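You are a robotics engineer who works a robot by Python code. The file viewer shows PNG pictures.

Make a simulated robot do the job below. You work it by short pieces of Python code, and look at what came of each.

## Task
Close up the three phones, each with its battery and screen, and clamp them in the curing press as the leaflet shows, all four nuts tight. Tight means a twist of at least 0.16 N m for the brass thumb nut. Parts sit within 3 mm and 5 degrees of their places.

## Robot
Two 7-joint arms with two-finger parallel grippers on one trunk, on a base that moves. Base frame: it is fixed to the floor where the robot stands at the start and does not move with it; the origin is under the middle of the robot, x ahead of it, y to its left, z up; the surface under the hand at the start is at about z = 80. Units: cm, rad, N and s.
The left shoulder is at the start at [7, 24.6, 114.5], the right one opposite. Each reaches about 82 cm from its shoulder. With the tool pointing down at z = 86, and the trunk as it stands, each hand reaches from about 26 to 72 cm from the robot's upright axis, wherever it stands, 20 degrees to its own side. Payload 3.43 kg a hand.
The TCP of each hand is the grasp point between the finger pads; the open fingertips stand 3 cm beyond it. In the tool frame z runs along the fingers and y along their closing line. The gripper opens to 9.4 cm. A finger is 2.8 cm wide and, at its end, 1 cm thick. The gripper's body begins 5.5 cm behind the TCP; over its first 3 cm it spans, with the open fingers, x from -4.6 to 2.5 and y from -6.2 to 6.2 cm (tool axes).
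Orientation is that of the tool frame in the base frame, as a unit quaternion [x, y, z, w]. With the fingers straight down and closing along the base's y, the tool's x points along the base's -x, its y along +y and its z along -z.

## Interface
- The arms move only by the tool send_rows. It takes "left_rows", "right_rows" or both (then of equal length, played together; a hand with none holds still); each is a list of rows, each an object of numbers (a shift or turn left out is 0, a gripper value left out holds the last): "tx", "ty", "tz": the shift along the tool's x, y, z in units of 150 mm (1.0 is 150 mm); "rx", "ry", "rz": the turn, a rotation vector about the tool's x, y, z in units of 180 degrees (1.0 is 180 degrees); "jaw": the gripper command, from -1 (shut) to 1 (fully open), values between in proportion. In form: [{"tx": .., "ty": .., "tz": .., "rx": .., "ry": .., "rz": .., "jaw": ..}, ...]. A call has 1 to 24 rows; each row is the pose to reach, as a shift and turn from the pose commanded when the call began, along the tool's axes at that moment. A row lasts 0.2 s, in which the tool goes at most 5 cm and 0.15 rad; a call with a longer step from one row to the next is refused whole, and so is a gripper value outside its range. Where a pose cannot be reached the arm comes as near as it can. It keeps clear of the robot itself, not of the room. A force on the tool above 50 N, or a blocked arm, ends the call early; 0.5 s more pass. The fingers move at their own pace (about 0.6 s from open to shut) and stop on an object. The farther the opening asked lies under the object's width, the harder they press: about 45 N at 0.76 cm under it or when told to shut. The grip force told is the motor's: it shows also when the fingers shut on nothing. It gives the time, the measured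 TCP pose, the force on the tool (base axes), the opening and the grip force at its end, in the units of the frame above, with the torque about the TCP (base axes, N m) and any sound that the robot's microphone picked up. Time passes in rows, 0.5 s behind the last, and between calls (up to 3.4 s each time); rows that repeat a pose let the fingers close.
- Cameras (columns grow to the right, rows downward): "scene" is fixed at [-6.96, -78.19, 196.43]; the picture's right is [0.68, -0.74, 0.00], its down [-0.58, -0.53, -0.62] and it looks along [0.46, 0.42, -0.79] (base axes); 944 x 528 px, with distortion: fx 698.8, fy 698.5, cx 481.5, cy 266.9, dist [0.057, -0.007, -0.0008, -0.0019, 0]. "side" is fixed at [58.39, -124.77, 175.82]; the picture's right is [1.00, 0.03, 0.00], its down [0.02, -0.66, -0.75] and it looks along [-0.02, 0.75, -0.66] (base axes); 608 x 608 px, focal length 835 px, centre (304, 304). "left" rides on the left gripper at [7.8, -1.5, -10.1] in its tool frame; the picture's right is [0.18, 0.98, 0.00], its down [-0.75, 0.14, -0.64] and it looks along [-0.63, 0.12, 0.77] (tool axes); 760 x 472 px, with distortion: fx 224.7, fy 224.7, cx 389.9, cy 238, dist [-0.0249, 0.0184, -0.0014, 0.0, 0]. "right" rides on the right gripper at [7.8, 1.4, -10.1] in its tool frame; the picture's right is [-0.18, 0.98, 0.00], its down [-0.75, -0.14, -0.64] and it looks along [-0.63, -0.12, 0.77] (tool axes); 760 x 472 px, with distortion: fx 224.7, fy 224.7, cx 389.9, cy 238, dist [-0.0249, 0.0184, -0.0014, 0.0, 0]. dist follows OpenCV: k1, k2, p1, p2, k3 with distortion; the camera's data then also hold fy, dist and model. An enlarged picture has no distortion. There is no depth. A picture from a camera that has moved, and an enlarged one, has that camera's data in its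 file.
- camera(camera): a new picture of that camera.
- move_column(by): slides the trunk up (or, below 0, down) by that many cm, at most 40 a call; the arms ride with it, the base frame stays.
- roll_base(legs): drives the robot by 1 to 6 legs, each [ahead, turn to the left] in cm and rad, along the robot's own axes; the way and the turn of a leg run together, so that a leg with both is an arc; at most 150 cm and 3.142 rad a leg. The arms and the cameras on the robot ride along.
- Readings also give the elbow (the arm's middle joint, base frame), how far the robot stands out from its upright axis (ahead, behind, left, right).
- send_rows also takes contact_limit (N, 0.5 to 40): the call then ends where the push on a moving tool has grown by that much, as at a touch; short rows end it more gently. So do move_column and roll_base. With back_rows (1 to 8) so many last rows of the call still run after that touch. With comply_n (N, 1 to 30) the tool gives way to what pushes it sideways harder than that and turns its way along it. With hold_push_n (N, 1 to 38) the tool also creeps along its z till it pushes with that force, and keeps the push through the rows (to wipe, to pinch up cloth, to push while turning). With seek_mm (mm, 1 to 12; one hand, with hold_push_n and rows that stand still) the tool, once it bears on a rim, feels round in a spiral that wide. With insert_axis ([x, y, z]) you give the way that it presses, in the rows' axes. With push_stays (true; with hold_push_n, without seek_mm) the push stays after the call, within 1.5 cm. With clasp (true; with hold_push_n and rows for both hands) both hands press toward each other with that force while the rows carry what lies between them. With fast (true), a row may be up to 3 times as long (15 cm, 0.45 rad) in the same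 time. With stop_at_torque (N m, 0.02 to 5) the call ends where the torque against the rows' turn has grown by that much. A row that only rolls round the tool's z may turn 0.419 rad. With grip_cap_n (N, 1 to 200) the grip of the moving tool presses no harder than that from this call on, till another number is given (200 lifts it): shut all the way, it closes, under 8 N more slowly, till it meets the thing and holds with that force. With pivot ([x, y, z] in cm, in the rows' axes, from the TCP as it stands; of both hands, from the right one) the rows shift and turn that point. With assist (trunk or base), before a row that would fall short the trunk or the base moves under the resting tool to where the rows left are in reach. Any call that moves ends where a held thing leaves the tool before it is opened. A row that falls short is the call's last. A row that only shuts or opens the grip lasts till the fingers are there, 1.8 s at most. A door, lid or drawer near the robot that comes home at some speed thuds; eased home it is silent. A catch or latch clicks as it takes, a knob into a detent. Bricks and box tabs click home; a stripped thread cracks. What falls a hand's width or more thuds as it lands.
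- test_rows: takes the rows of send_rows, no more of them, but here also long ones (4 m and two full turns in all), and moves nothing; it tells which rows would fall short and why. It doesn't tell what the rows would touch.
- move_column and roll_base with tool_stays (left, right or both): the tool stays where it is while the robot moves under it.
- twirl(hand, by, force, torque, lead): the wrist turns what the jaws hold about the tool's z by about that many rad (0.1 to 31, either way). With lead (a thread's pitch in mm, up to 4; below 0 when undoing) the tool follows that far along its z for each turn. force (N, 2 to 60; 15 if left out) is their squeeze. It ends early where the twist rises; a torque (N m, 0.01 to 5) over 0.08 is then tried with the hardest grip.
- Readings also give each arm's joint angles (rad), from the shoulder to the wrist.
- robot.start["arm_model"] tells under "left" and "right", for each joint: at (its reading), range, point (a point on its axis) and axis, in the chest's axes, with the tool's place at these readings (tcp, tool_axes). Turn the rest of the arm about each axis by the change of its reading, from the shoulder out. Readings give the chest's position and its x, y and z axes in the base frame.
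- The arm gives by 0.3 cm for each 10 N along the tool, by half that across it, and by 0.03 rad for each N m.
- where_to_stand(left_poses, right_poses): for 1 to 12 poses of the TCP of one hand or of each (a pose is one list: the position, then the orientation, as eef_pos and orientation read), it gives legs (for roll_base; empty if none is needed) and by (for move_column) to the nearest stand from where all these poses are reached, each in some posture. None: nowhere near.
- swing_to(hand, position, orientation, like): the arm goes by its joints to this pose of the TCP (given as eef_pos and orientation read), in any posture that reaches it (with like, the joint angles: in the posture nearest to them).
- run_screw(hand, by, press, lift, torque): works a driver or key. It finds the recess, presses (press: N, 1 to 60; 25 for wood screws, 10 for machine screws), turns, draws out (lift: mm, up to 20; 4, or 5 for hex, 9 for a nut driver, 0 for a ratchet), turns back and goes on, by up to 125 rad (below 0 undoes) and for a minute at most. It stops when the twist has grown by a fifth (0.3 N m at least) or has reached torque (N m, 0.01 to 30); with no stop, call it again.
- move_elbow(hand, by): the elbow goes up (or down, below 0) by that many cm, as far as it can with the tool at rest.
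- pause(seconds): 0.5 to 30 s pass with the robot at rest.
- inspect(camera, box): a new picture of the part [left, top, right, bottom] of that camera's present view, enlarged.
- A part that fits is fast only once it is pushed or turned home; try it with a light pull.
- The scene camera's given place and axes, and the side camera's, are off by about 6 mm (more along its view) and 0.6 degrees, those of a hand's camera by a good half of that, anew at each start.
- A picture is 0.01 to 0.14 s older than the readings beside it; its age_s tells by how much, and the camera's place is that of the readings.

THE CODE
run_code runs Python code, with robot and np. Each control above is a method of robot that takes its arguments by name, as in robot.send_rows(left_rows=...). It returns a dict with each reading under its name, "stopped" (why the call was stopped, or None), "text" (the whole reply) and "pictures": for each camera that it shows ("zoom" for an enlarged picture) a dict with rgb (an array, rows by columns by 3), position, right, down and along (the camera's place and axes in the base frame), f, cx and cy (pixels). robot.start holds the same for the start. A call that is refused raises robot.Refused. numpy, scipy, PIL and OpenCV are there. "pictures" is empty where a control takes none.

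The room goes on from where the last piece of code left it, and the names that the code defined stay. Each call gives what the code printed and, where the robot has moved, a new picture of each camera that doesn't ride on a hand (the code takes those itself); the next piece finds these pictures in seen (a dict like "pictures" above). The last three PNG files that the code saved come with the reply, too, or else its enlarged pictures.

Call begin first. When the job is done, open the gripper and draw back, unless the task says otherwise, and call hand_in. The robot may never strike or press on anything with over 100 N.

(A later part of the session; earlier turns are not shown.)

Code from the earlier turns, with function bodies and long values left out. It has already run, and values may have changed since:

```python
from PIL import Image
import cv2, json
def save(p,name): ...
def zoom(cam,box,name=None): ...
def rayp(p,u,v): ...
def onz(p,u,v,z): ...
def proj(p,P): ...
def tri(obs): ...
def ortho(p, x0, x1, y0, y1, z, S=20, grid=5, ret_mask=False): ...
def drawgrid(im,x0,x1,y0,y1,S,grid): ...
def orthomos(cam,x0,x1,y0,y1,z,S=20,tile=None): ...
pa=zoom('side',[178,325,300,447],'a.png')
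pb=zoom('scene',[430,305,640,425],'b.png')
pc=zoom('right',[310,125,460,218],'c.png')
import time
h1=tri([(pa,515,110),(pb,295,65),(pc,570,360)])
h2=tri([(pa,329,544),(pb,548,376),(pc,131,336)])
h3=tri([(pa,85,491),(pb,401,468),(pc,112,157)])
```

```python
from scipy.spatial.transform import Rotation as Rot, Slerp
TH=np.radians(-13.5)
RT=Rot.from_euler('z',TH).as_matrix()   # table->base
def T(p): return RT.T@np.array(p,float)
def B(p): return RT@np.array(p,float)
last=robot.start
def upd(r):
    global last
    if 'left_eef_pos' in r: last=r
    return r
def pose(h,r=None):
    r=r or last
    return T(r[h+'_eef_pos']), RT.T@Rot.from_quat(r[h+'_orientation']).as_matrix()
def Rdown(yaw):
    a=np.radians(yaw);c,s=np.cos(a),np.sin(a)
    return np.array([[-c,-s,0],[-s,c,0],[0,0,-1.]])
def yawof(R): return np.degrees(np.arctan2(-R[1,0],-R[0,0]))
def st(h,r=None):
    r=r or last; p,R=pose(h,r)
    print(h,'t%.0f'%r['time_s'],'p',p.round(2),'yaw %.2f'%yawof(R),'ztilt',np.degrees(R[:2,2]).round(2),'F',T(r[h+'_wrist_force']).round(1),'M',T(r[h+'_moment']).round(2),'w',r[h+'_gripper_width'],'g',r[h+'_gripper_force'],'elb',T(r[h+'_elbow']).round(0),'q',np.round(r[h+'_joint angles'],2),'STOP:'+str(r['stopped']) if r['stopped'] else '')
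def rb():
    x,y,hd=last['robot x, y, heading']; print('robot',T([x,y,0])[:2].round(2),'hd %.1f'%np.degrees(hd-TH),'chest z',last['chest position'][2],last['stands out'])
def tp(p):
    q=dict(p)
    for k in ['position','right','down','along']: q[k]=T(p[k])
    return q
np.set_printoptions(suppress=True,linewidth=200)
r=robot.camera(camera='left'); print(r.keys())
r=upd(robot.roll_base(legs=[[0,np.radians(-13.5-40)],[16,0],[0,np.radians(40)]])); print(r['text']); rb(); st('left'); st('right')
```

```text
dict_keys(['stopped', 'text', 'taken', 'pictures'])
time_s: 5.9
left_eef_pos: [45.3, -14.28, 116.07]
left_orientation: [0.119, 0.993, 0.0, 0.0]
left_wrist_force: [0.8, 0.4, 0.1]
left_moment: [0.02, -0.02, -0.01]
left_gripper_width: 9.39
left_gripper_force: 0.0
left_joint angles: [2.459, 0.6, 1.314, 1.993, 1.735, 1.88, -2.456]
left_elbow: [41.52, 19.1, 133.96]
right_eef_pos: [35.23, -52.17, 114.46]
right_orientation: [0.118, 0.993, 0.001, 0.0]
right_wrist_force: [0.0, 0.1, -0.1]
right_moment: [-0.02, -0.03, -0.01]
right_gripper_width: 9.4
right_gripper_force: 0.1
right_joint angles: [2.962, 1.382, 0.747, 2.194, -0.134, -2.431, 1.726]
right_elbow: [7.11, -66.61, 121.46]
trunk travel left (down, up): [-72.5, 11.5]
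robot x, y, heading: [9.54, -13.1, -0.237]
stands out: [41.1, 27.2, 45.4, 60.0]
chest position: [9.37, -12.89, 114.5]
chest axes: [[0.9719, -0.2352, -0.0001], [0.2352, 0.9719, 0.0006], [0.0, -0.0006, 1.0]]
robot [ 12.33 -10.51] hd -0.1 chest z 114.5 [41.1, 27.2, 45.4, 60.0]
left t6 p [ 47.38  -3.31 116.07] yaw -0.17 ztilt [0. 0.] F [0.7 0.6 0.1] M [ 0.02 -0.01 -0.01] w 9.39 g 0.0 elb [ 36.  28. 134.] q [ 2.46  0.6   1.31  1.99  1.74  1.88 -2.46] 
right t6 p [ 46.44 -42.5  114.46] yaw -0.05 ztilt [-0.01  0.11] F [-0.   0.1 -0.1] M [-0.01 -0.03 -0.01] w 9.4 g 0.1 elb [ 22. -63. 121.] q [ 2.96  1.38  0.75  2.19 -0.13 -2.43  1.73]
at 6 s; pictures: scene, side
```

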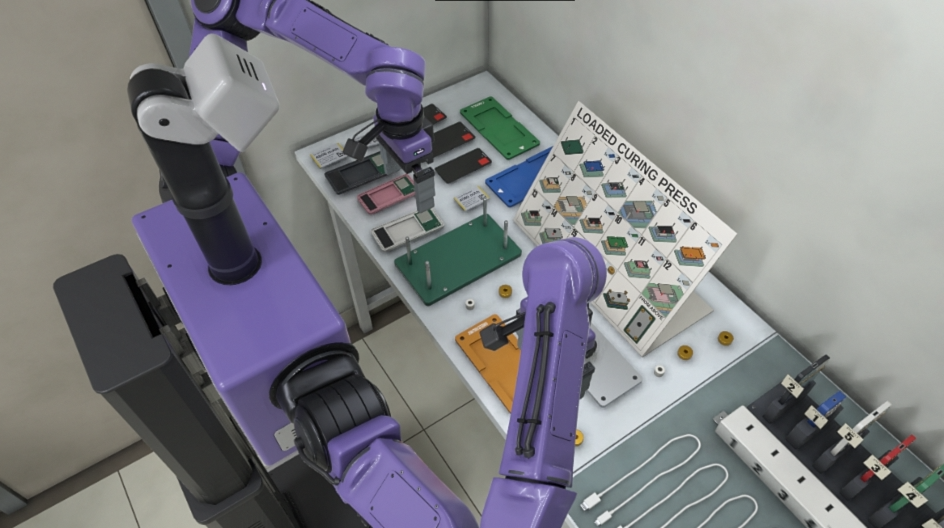

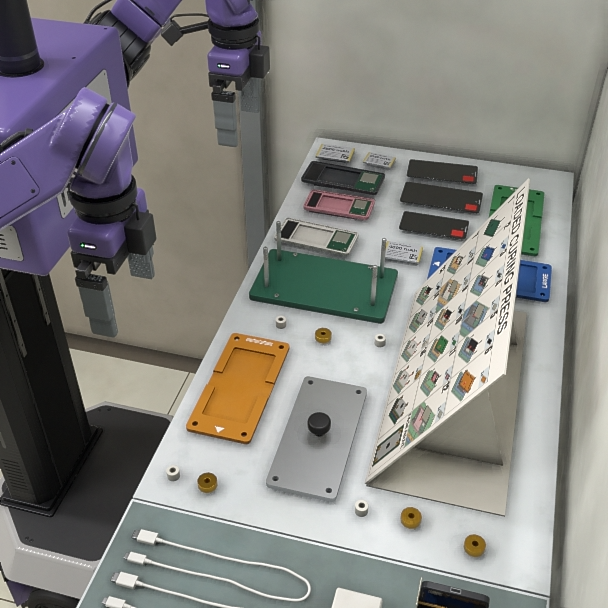

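```python
def mkrow(p0,R0,p,R,jaw=None):
    d=R0.T@(np.array(p)-p0)/15.; rv=Rot.from_matrix(R0.T@R).as_rotvec()/np.pi
    row=dict(tx=float(d[0]),ty=float(d[1]),tz=float(d[2]),rx=float(rv[0]),ry=float(rv[1]),rz=float(rv[2]))
    if jaw is not None: row['jaw']=float(jaw)
    return row
def jw(w): return float(np.clip(w/9.4*2-1,-1,1))
def path(p0,R0,p,R,step=2.5,rstep=0.11,ease=True):
    rv=Rot.from_matrix(R0.T@R).as_rotvec()
    n=max(np.linalg.norm(p-p0)/step,np.linalg.norm(rv)/rstep)
    if ease and n>2:
        N=int(np.ceil(n))+2; w=np.ones(N); w[0]=w[-1]=.33; w[1]=w[-2]=.67
        s=np.cumsum(w)/w.sum()
    else:
        N=max(1,int(np.ceil(n))); s=np.arange(1,N+1)/N
    return [(p0+(p-p0)*t,R0@Rot.from_rotvec(rv*t).as_matrix()) for t in s]
def send(h,rows,**kw):
    return upd(robot.send_rows(**{h+'_rows':rows},**kw))
def goto(h,p=None,R=None,step=2.5,rstep=0.11,w=None,hold=1,quiet=False,check=True,**kw):
    p0,R0=pose(h)
    p=p0.copy() if p is None else np.array(p,float)
    if R is None: R=R0
    elif np.isscalar(R): R=Rdown(R)
    pts=path(p0,R0,p,R,step,rstep)+[(p,R)]*hold
    j=None if w is None else jw(w)
    while pts:
        ch,pts=pts[:24],pts[24:]
        p0,R0=pose(h)
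        rows=[mkrow(p0,R0,a,b,j) for a,b in ch]
        if check:
            t=robot.test_rows(**{h+'_rows':rows})
            global lasttest; lasttest=t
            if not testok(t): print('TEST:',t['text']); raise RuntimeError('unreachable')
        r=send(h,rows,**kw)
        if r['stopped']: break
    if not quiet or r['stopped']: st(h)
    return r
def test(h,p,R):
    p0,R0=pose(h)
    if np.isscalar(R): R=Rdown(R)
    return robot.test_rows(**{h+'_rows':[mkrow(p0,R0,np.array(p,float),R)]})
t=test('left',[58,2.5,102],0); print(t)
t=test('left',[98,2.5,102],0); print(t)
```

```text
{'stopped': None, 'text': 'every row is in reach', 'every row is in reach': '', 'pictures': {}}
{'stopped': None, 'text': 'left hand would fall short: row 1 (row 1: joint 7 at its end (1 is at the shoulder); short by 27.9 cm and 0.0 rad; no clear posture reaches the last pose from here; it does with the base 30.0 cm ahead and 0.0 to the left; with assist the robot looks for a place from which the rows are in reach)', 'left hand would fall short': 'row 1 (row 1: joint 7 at its end (1 is at the shoulder); short by 27.9 cm and 0.0 rad; no clear posture reaches the last pose from here; it does with the base 30.0 cm ahead and 0.0 to the left; with assist the robot looks for a place from which the rows are in reach)', 'pictures': {}}
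at 6 s; pictures: scene, side
```

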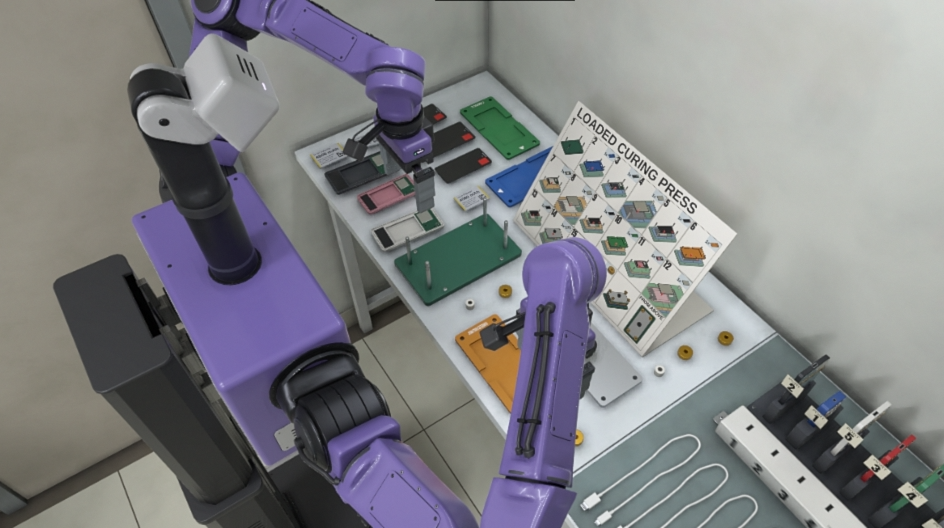

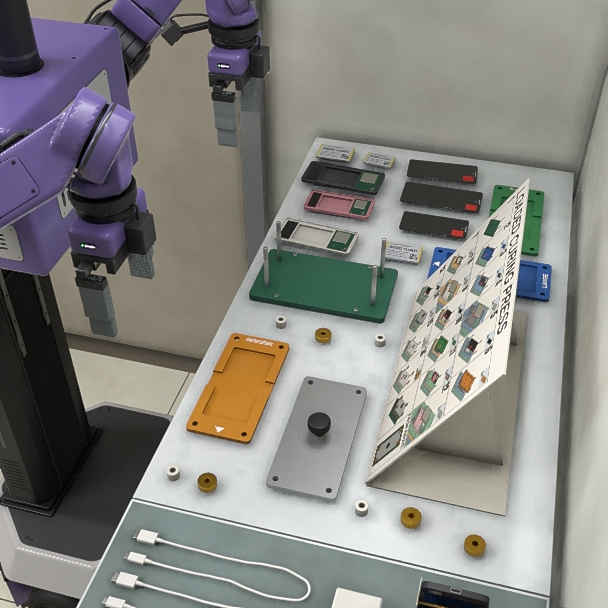

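```python
def testok(t): return t['text'].startswith('every row is in reach')
CAM={}
def nomcam(h):
    p=robot.start['pictures'].get(h)
    return p
def view(h,Z=3,box=(0,0,760,330)):
    # undistorted mosaic at Z times; pinhole f=224.7*Z
    f=224.7*Z; x0,y0,x1,y1=box
    W=int((x1-x0)*Z);H=int((y1-y0)*Z); cx=(389.9-x0)*Z; cy=(238-y0)*Z
    im=np.zeros((H,W,3),np.uint8); best=np.full((H,W),1e9,np.float32)
    tw=760/Z; th=472/Z
    nx=max(1,int(np.ceil((x1-x0-tw)/(tw*.93)-1e-6))+1); ny=max(1,int(np.ceil((y1-y0-th)/(th*.9)-1e-6))+1)
    uu,vv=np.meshgrid(np.arange(W,dtype=np.float32),np.arange(H,dtype=np.float32))
    for y in np.linspace(y0,max(y0,y1-th),ny):
        for x in np.linspace(x0,max(x0,x1-tw),nx):
            x=min(x,760-tw);y=min(y,472-th)
            p=zoom(h,[int(x),int(y),int(x+tw),int(y+th)])
            hh,ww=p['rgb'].shape[:2]
            mx=((uu+PC-cx)/f*p['f']+p['cx']-PC).astype(np.float32); my=((vv+PC-cy)/f*p['f']+p['cy']-PC).astype(np.float32)
            d=np.maximum(abs(mx-ww/2)/(ww/2),abs(my-hh/2)/(hh/2)); m=(d<best)&(d<.995)
            t=cv2.remap(p['rgb'],mx,my,cv2.INTER_CUBIC); im[m]=t[m]; best[m]=d[m]
    tp_,tR=pose(h)
    q=tp(p); q.update(rgb=im,f=f,cx=cx,cy=cy,tool_p=tp_,tool_R=tR,hand=h,q=last[h+'_joint angles'])
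    return q
PC=0.0
goto('left',[60,2.5,102],0)
t0=time.time(); v=view('left'); print(time.time()-t0)
Image.fromarray(v['rgb']).resize((1520,660)).save('a.png')
Rc=np.stack([v['right'],v['down'],v['along']],1); print(v['tool_R'].T@Rc, v['tool_R'].T@(v['position']-v['tool_p']))
views=[v]
```

```text
left t8 p [ 60.04   2.52 102.05] yaw -0.17 ztilt [0. 0.] F [ 0.5 -0.2  0. ] M [-0.03 -0.05  0.  ] w 9.39 g 0.0 elb [ 41.  29. 127.] q [ 2.17  0.63  1.06  1.83  1.53  1.61 -2.6 ] 
18.979413986206055
[[ 0.18542602 -0.7541473  -0.62996927]
 [ 0.98261038  0.14180869  0.11963962]
 [-0.0009     -0.6412      0.7673    ]] [  7.93966703  -1.33378688 -10.09      ]
at 8 s; pictures: scene, side, a.png
```

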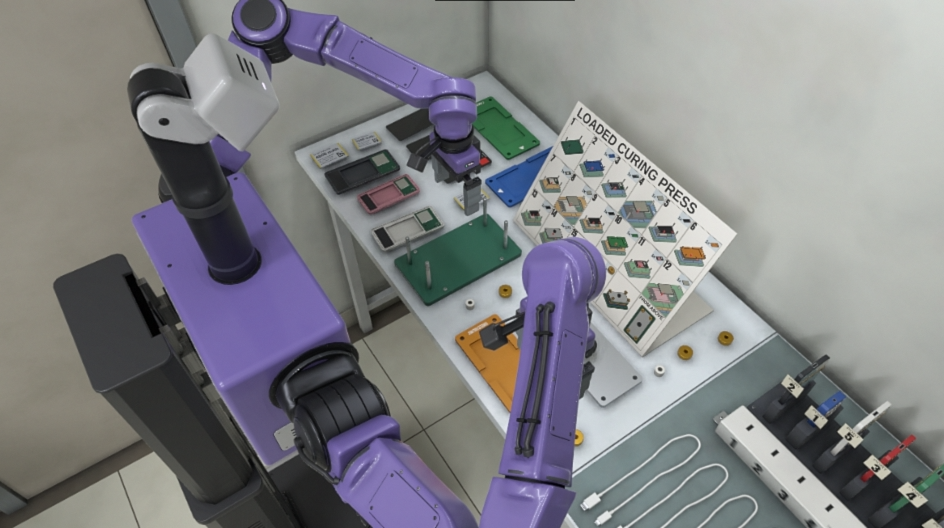

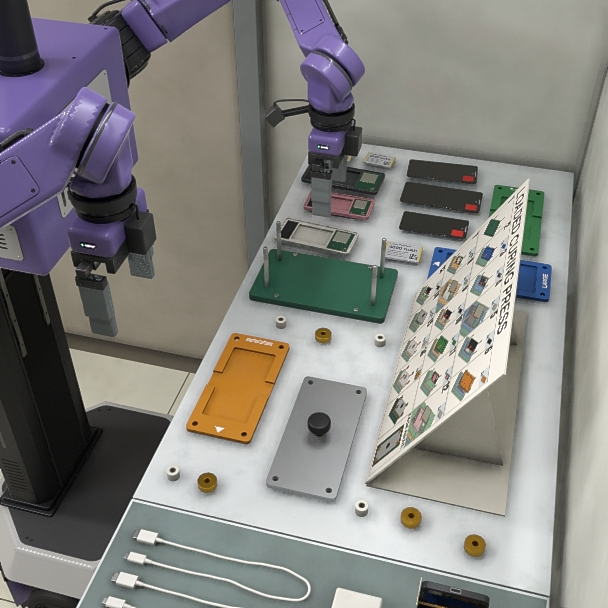

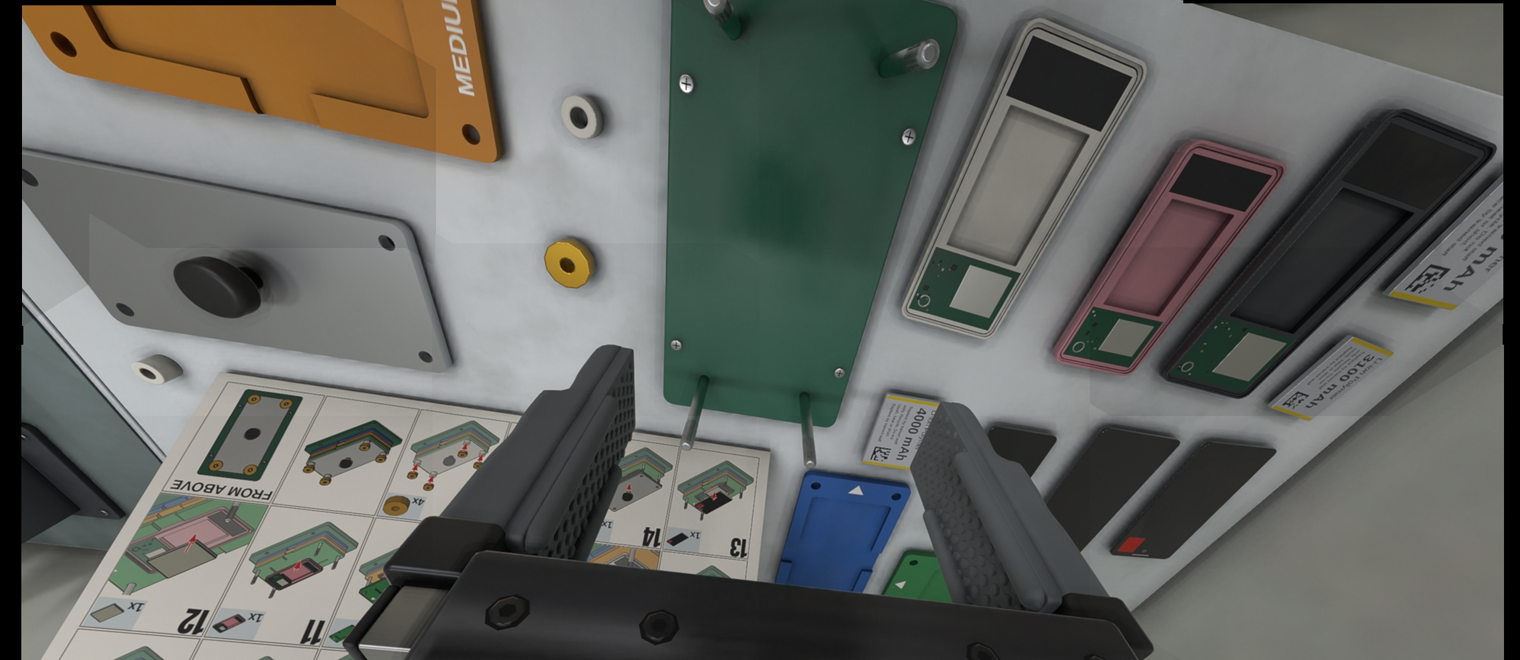

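```python
def camrel(h):
    c=tp(robot.camera(camera=h)['pictures'][h]); p,R=pose(h); Rc=np.stack([c['right'],c['down'],c['along']],1)
    print(p.round(3),c['position'].round(3),(R.T@(c['position']-p)).round(3),(R.T@Rc).round(4).tolist())
print(v['position'])
for i in range(3):
    upd(robot.pause(seconds=0.5)); camrel('left'); print(last['left_eef_pos'],last['left_orientation'],last['robot x, y, heading'])
```

```text
[ 52.09808829   1.20536141 112.14      ]
[ 59.796   2.467 102.05 ] [ 52.192   1.156 111.96 ] [ 7.6   -1.334 -9.91 ] [[0.1848, -0.754, -0.6303], [0.9828, 0.1407, 0.1198], [-0.0017, -0.6416, 0.767]]
[58.72, -11.56, 102.05] [0.119, 0.993, 0.0, 0.0] [9.54, -13.1, -0.237]
[ 59.796   2.467 102.06 ] [ 52.192   1.156 111.97 ] [ 7.6   -1.334 -9.91 ] [[0.1848, -0.754, -0.6303], [0.9828, 0.1406, 0.1198], [-0.0017, -0.6416, 0.767]]
[58.72, -11.56, 102.06] [0.119, 0.993, 0.0, 0.0] [9.54, -13.1, -0.237]
[ 59.796   2.467 102.06 ] [ 52.192   1.156 111.97 ] [ 7.6   -1.334 -9.91 ] [[0.1849, -0.754, -0.6303], [0.9827, 0.1407, 0.1198], [-0.0017, -0.6416, 0.767]]
[58.72, -11.56, 102.06] [0.119, 0.993, 0.0, 0.0] [9.54, -13.1, -0.237]
at 10 s; pictures: scene, side
```

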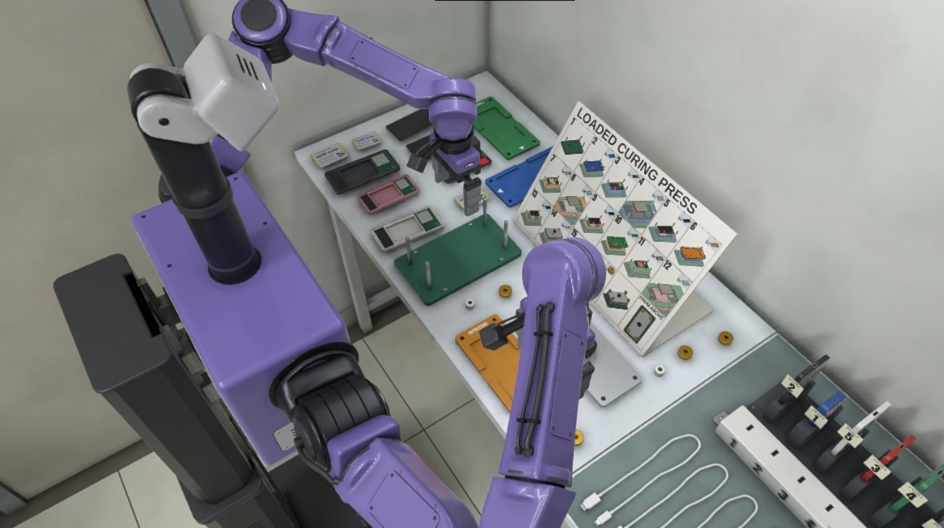

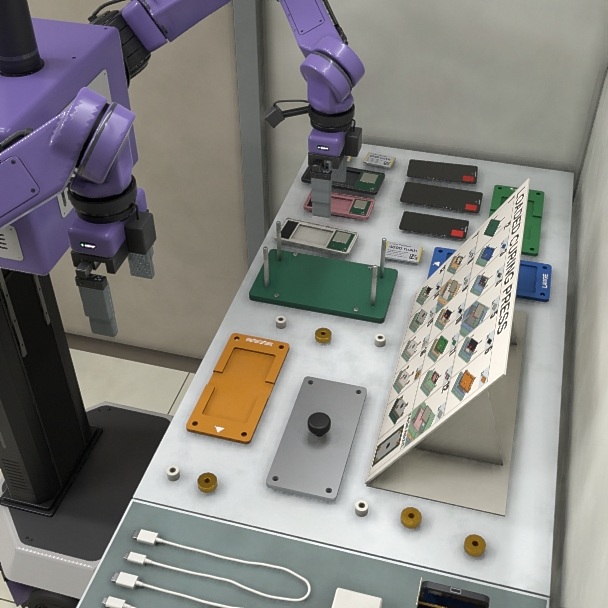

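```python
cmd={}
def resync(h): cmd[h]=pose(h)
cmd['left']=(np.array([59.95,2.5,102.03]),pose('left')[1]); resync('right')
def st(h,r=None):
    r=r or last; p,R=pose(h,r)
    print(h[0],'t%.0f'%r['time_s'],'cmd',cmd[h][0].round(2),'err',(p-cmd[h][0]).round(2),'yaw %.2f'%yawof(R),'tilt',np.degrees(R[:2,2]).round(2),'F',T(r[h+'_wrist_force']).round(1),'M',T(r[h+'_moment']).round(2),'w',r[h+'_gripper_width'],'g',r[h+'_gripper_force'],'elb',T(r[h+'_elbow']).round(0),'q',np.round(r[h+'_joint angles'],2),'STOP:'+str(r['stopped']) if r['stopped'] else '')
    if 'sound' in r['text'] or 'heard' in r['text']: print([l for l in r['text'].split('\n') if 'sound' in l or 'heard' in l])
KNOWN=set(last.keys())
def extra(r):
    e={k:v for k,v in r.items() if k not in KNOWN}
    if e: print('  +',e)
def play(h,pts,w=None,check=True,quiet=False,**kw):
    j=None if w is None else jw(w)
    while pts:
        ch,pts=pts[:24],pts[24:]
        p0,R0=cmd[h]
        rows=[mkrow(p0,R0,a,b,j) for a,b in ch]
        if check:
            t=robot.test_rows(**{h+'_rows':rows})
            if not testok(t): print('TEST:',t['text']); raise RuntimeError('unreachable')
        r=send(h,rows,**kw); extra(r)
        if r['stopped']:
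            resync(h); break
        cmd[h]=(np.array(ch[-1][0],float),ch[-1][1])
    if not quiet or r['stopped']: st(h)
    return r
def goto(h,p=None,R=None,step=2.5,rstep=0.11,hold=1,**kw):
    p0,R0=cmd[h]
    p=p0.copy() if p is None else np.array(p,float)
    if R is None: R=R0
    elif np.isscalar(R): R=Rdown(R)
    r=play(h,path(p0,R0,p,R,step,rstep)+[(p,R)]*hold,**kw)
    if r['stopped'] and 'contact_limit' not in kw and 'hold_push_n' not in kw: raise RuntimeError('stopped '+str(r['stopped']))
    return r
def rel(h,d=(0,0,0),dyaw=0,**kw):
    p0,R0=cmd[h]
    return goto(h,p0+np.array(d,float),Rot.from_euler('z',dyaw,degrees=True).as_matrix()@R0,**kw)
def test(h,p,R):
    p0,R0=cmd[h]
    if np.isscalar(R): R=Rdown(R)
    return robot.test_rows(**{h+'_rows':[mkrow(p0,R0,np.array(p,float),R)]})['text']
_view=view
def view(h,Z=2,box=(60,0,720,300)):
    q=_view(h,Z,box); q['cmd']=(cmd[h][0].copy(),cmd[h][1].copy()); return q
def tilt(yaw,ax,deg): return Rdown(yaw)@Rot.from_euler(ax,deg,degrees=True).as_matrix()
views=[view('left')]
for p,R in [([60,14,98],0),([62,26,96],0),([66,20,100],tilt(0,'y',20)),([60,20,100],45),([60,22,98],90)]:
    goto('left',p,R); views.append(view('left'))
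ims=[cv2.resize(v['rgb'],(660,300)) for v in views]
Image.fromarray(np.vstack([np.hstack(ims[i:i+2]) for i in (0,2,4)])).save('a.png')
```

```text
+ {"left joints allow a turn about the tool's z of": [0.175, -5.76]}
l t12 cmd [60. 14. 98.] err [-0.02 -0.06 -0.09] yaw 0.29 tilt [ 0.16 -0.33] F [ 0.4 -0.1 -0.1] M [-0.03  0.03  0.  ] w 9.39 g 0.1 elb [ 36.  36. 125.] q [ 2.21  0.93  0.89  1.92  1.41  1.57 -2.77] 
TEST: left hand would fall short: row 6, 7, 8 (row 6: joint 7 at its end (1 is at the shoulder); short by 1.9 cm and 0.0 rad; another posture of the arm reaches the last pose; with assist the robot looks for a place from which the rows are in reach)
Traceback (most recent call last):
  File "code12", line 49, in <module>
    goto('left',p,R); views.append(view('left'))
    ~~~~^^^^^^^^^^^^
  File "code12", line 33, in goto
    r=play(h,path(p0,R0,p,R,step,rstep)+[(p,R)]*hold,**kw)
  File "code12", line 21, in play
    if not testok(t): print('TEST:',t['text']); raise RuntimeError('unreachable')
                                                ^^^^^^^^^^^^^^^^^^^^^^^^^^^^^^^^^
RuntimeError: unreachable
at 12 s; pictures: scene, side, 103_zoom.png, 104_zoom.png, 105_zoom.png
```

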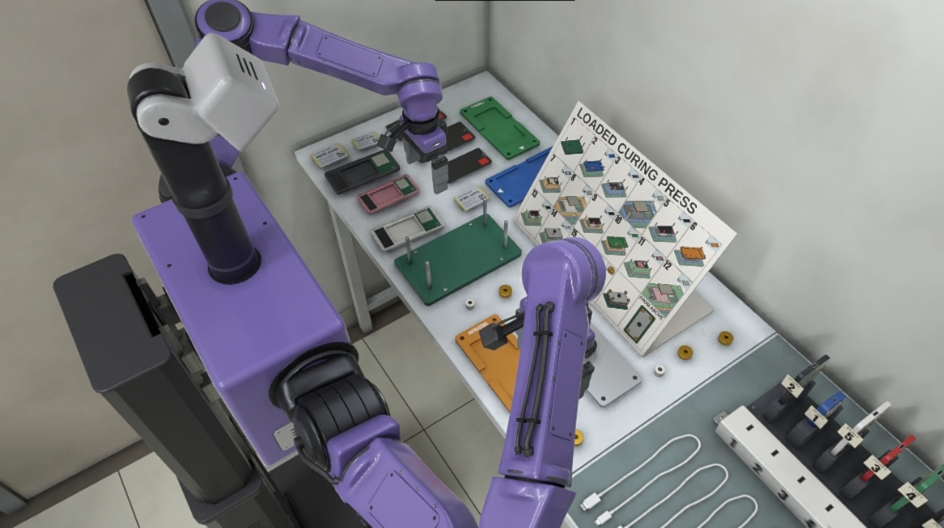

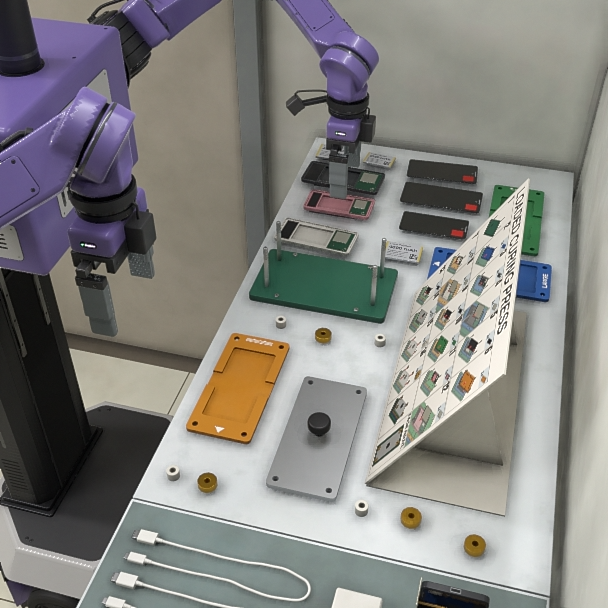

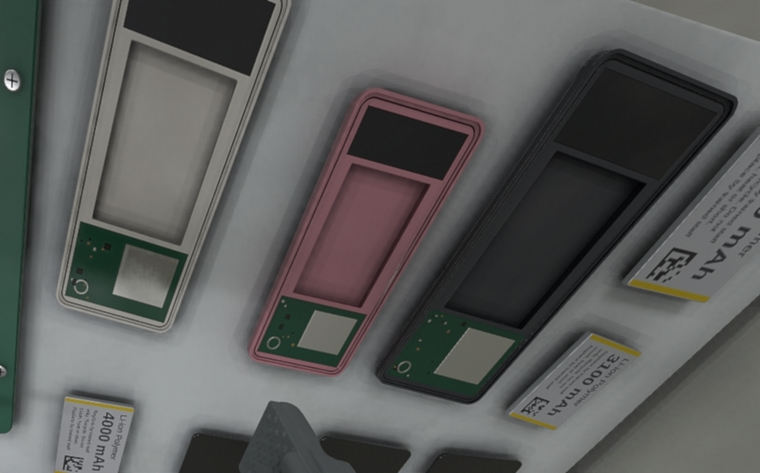

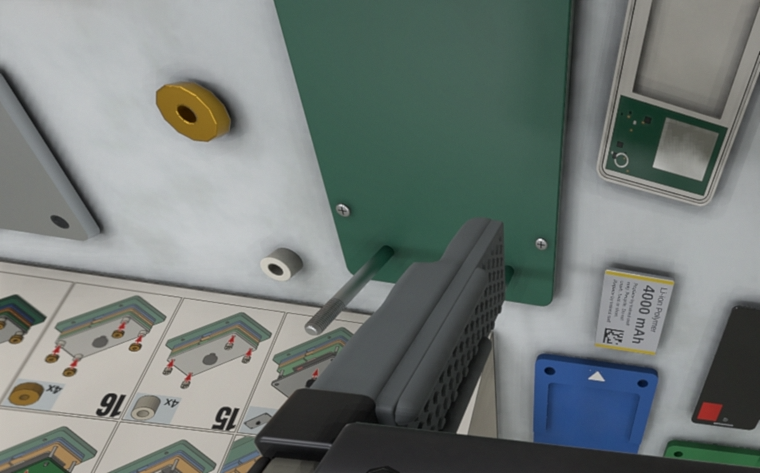

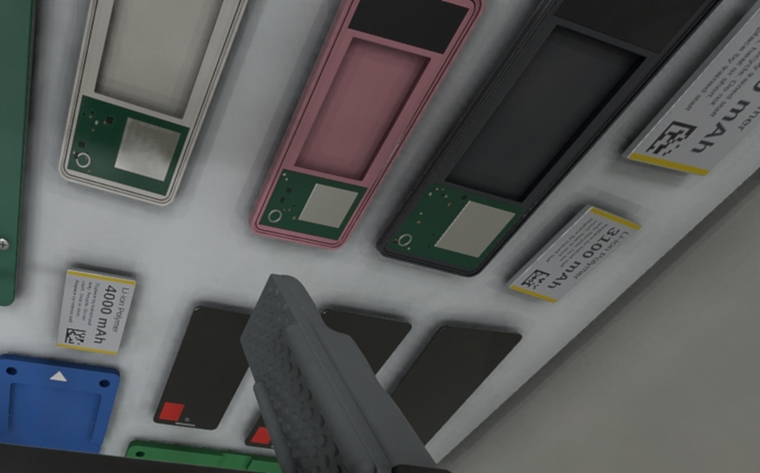

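```python
KNOWN|={"left joints allow a turn about the tool's z of","right joints allow a turn about the tool's z of"}
def tiny(): Image.fromarray(np.zeros((8,8,3),np.uint8)).save('z.png')
def view(h,Z=2,box=(60,0,720,300)):
    q=_view(h,Z,box); q['cmd']=(cmd[h][0].copy(),cmd[h][1].copy()); tiny(); return q
def sheet(ims,name='a.png',cols=2,w=660):
    ims=[cv2.resize(i,(w,int(w*i.shape[0]/i.shape[1])),interpolation=cv2.INTER_AREA) for i in ims]
    h=max(i.shape[0] for i in ims); ims=[np.pad(i,((0,h-i.shape[0]),(0,0),(0,0))) for i in ims]
    while len(ims)%cols: ims.append(np.zeros_like(ims[0]))
    Image.fromarray(np.vstack([np.hstack(ims[i:i+cols]) for i in range(0,len(ims),cols)])).save(name)
for p,R in [([60,24,98],45),([60,22,98],90),([58,20,98],135),([56,22,97],180),([56,8,100],180),([52,14,100],tilt(180,'y',20))]:
    goto('left',p,R,rstep=.13); views.append(view('left'))
sheet([v['rgb'] for v in views[2:]])
```

```text
l t14 cmd [60. 24. 98.] err [-0.07  0.   -0.1 ] yaw 45.19 tilt [-0.16  0.04] F [-0.2  0.1  0. ] M [-0.01  0.01  0.01] w 9.39 g 0.1 elb [ 31.  40. 122.] q [ 2.31  1.15  0.78  1.87  1.3   1.67 -2.27] 
l t16 cmd [60. 22. 98.] err [-0.04  0.03 -0.05] yaw 90.26 tilt [ 0.18 -0.14] F [-0.6 -0.9  0.3] M [-0.03  0.   -0.01] w 9.39 g 0.1 elb [ 32.  39. 122.] q [ 2.26  1.13  0.83  1.89  1.3   1.67 -1.43] 
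l t19 cmd [58. 20. 98.] err [-0.09 -0.12 -0.04] yaw 135.19 tilt [0.17 0.19] F [ 0.   0.  -0.9] M [ 0.02 -0.01  0.  ] w 9.39 g 0.0 elb [ 31.  40. 122.] q [ 2.25  1.15  0.87  1.99  1.26  1.69 -0.57] 
l t21 cmd [56. 22. 97.] err [-0.02  0.07 -0.02] yaw -179.71 tilt [0.11 0.01] F [-0.1 -0.6 -0.4] M [ 0.01  0.02 -0.01] w 9.39 g 0.0 elb [ 29.  41. 120.] q [2.26 1.28 0.87 2.06 1.18 1.74 0.17] 
l t23 cmd [ 56.   8. 100.] err [-0.   -0.07  0.03] yaw -179.71 tilt [0.1  0.13] F [0.2 0.3 0.2] M [ 0.01 -0.03  0.02] w 9.39 g 0.0 elb [ 37.  35. 124.] q [2.13 0.9  1.09 2.05 1.35 1.67 0.55] 
l t24 cmd [ 52.  14. 100.] err [-0.04  0.05  0.04] yaw -179.90 tilt [19.66 -0.04] F [-0.4  1.4 -0.1] M [ 0.01 -0.01  0.02] w 9.39 g 0.1 elb [ 27.  42. 119.] q [2.3  1.35 0.96 2.47 0.95 1.62 0.63]
at 24 s; pictures: scene, side, z.png, a.png
```

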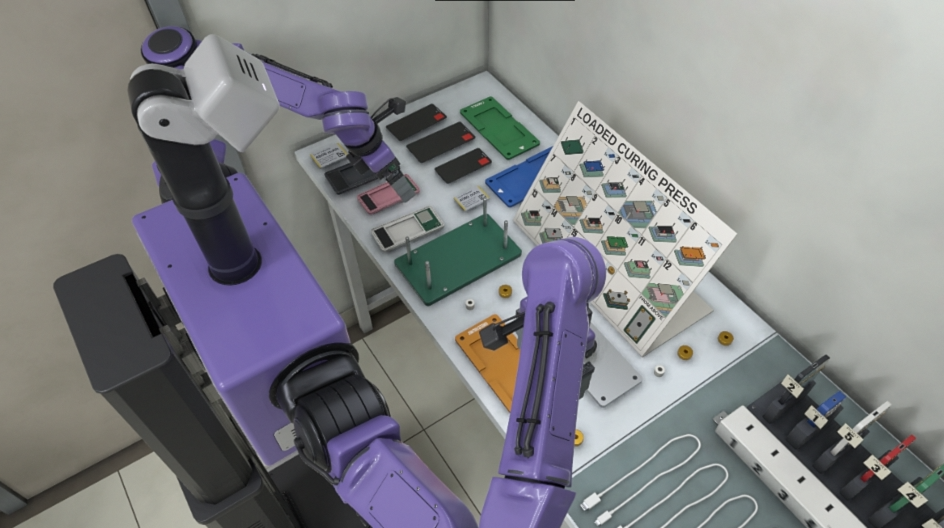

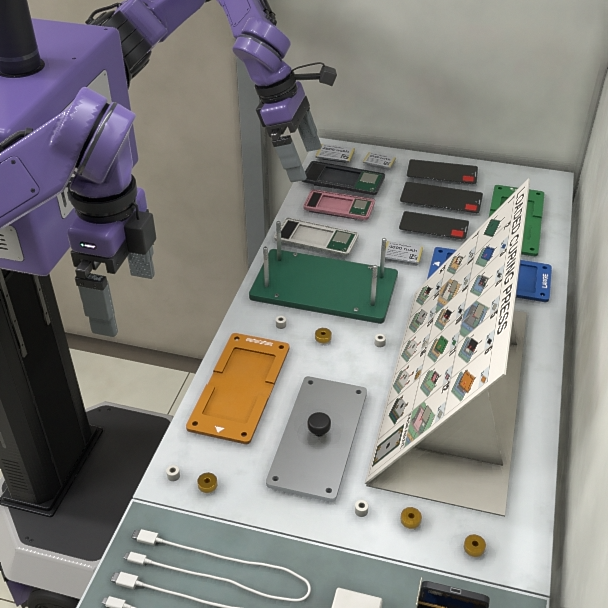

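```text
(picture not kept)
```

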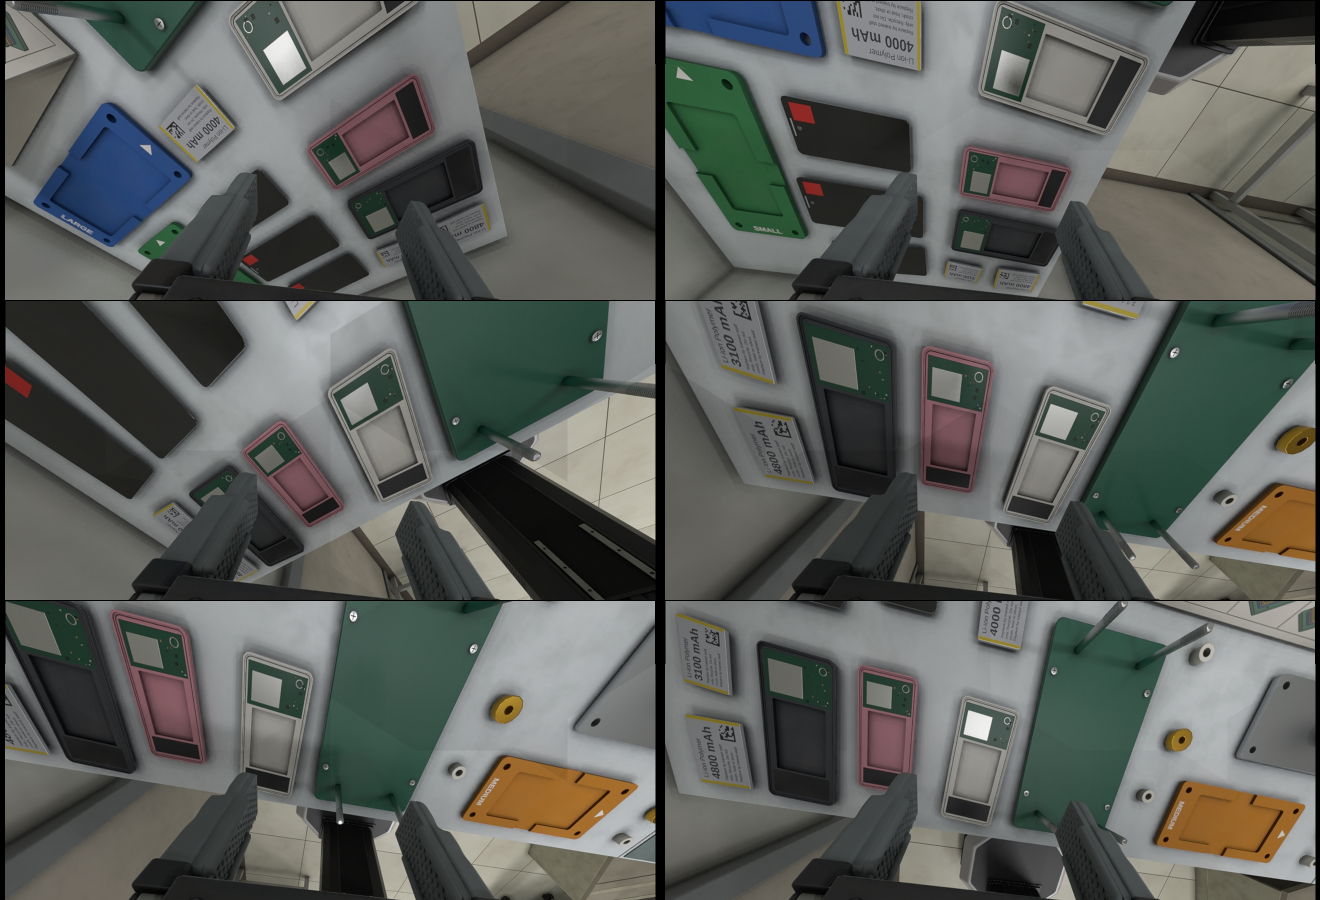

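```python
for p,R in [([66,26,98],tilt(180,'y',15)),([64,16,100],tilt(180,'x',-15)),([62,10,100],225),([60,8,100],270),([58,2.5,100],180),([60,2.5,100],90)]:
    goto('left',p,R,rstep=.13); views.append(view('left'))
sheet([v['rgb'] for v in views[8:]])
import pickle; pickle.dump(views,open('views.pkl','wb'))
```

```text
l t27 cmd [66. 26. 98.] err [0.02 0.   0.2 ] yaw -179.95 tilt [14.98  0.06] F [-0.9  0.2 -0.3] M [-0.05 -0.   -0.01] w 9.39 g 0.0 elb [ 31.  40. 120.] q [2.17 1.2  0.92 1.81 1.2  1.44 0.15] 
l t29 cmd [ 64.  16. 100.] err [-0.02  0.07  0.01] yaw -179.82 tilt [  0.07 -14.86] F [ 1.  -0.5 -0.1] M [-0.01  0.01  0.02] w 9.39 g 0.1 elb [ 35.  37. 122.] q [2.09 1.03 1.03 1.72 1.58 1.56 0.11] 
l t31 cmd [ 62.  10. 100.] err [-0.04  0.01 -0.03] yaw -134.70 tilt [-0.01  0.26] F [-0.9 -0.2 -0.7] M [ 0.01 -0.03 -0.02] w 9.39 g 0.0 elb [ 39.  34. 124.] q [2.12 0.81 1.04 1.82 1.4  1.66 1.17] 
l t33 cmd [ 60.   8. 100.] err [ 0.13 -0.    0.08] yaw -89.74 tilt [-0.18  0.14] F [ 0.7  0.2 -0.1] M [0.03 0.01 0.01] w 9.39 g 0.0 elb [ 39.  34. 124.] q [2.1  0.81 1.09 1.89 1.38 1.67 2.04] 
l t37 cmd [ 58.    2.5 100. ] err [ 0.03 -0.07 -0.06] yaw -179.71 tilt [0.1  0.13] F [-0.2  0.6 -0.2] M [ 0.   -0.01  0.  ] w 9.39 g 0.0 elb [ 41.  31. 126.] q [2.11 0.68 1.1  1.92 1.45 1.6  0.63] 
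l t40 cmd [ 60.    2.5 100. ] err [ 0.08 -0.09  0.02] yaw 90.26 tilt [-0.02  0.16] F [-0.1 -0.4  0.9] M [ 0.01 -0.05  0.  ] w 9.39 g 0.1 elb [ 41.  29. 126.] q [ 2.12  0.63  1.06  1.84  1.5   1.58 -0.99]
at 40 s; pictures: scene, side, z.png, a.png
```

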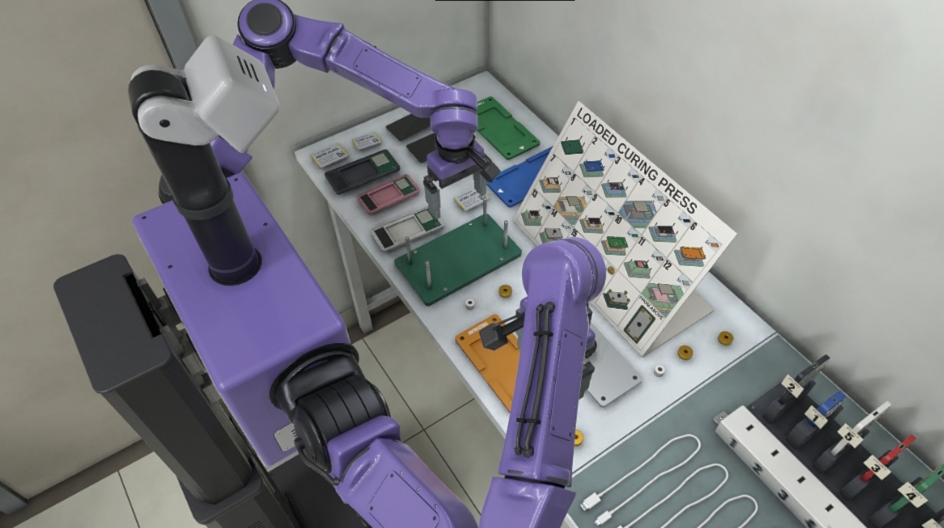

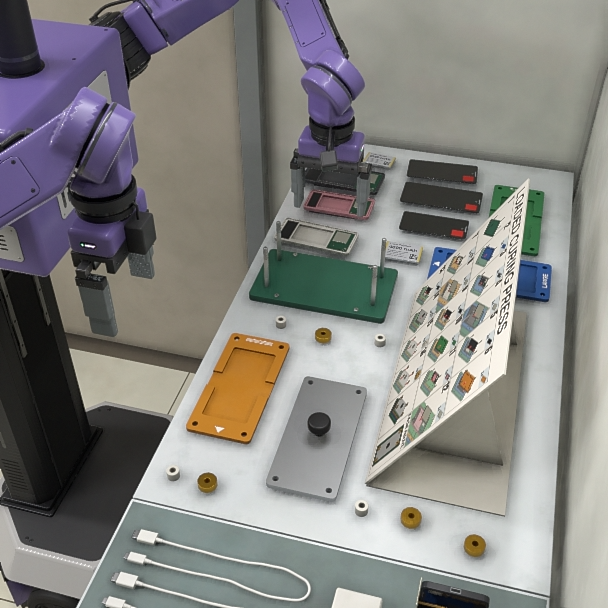

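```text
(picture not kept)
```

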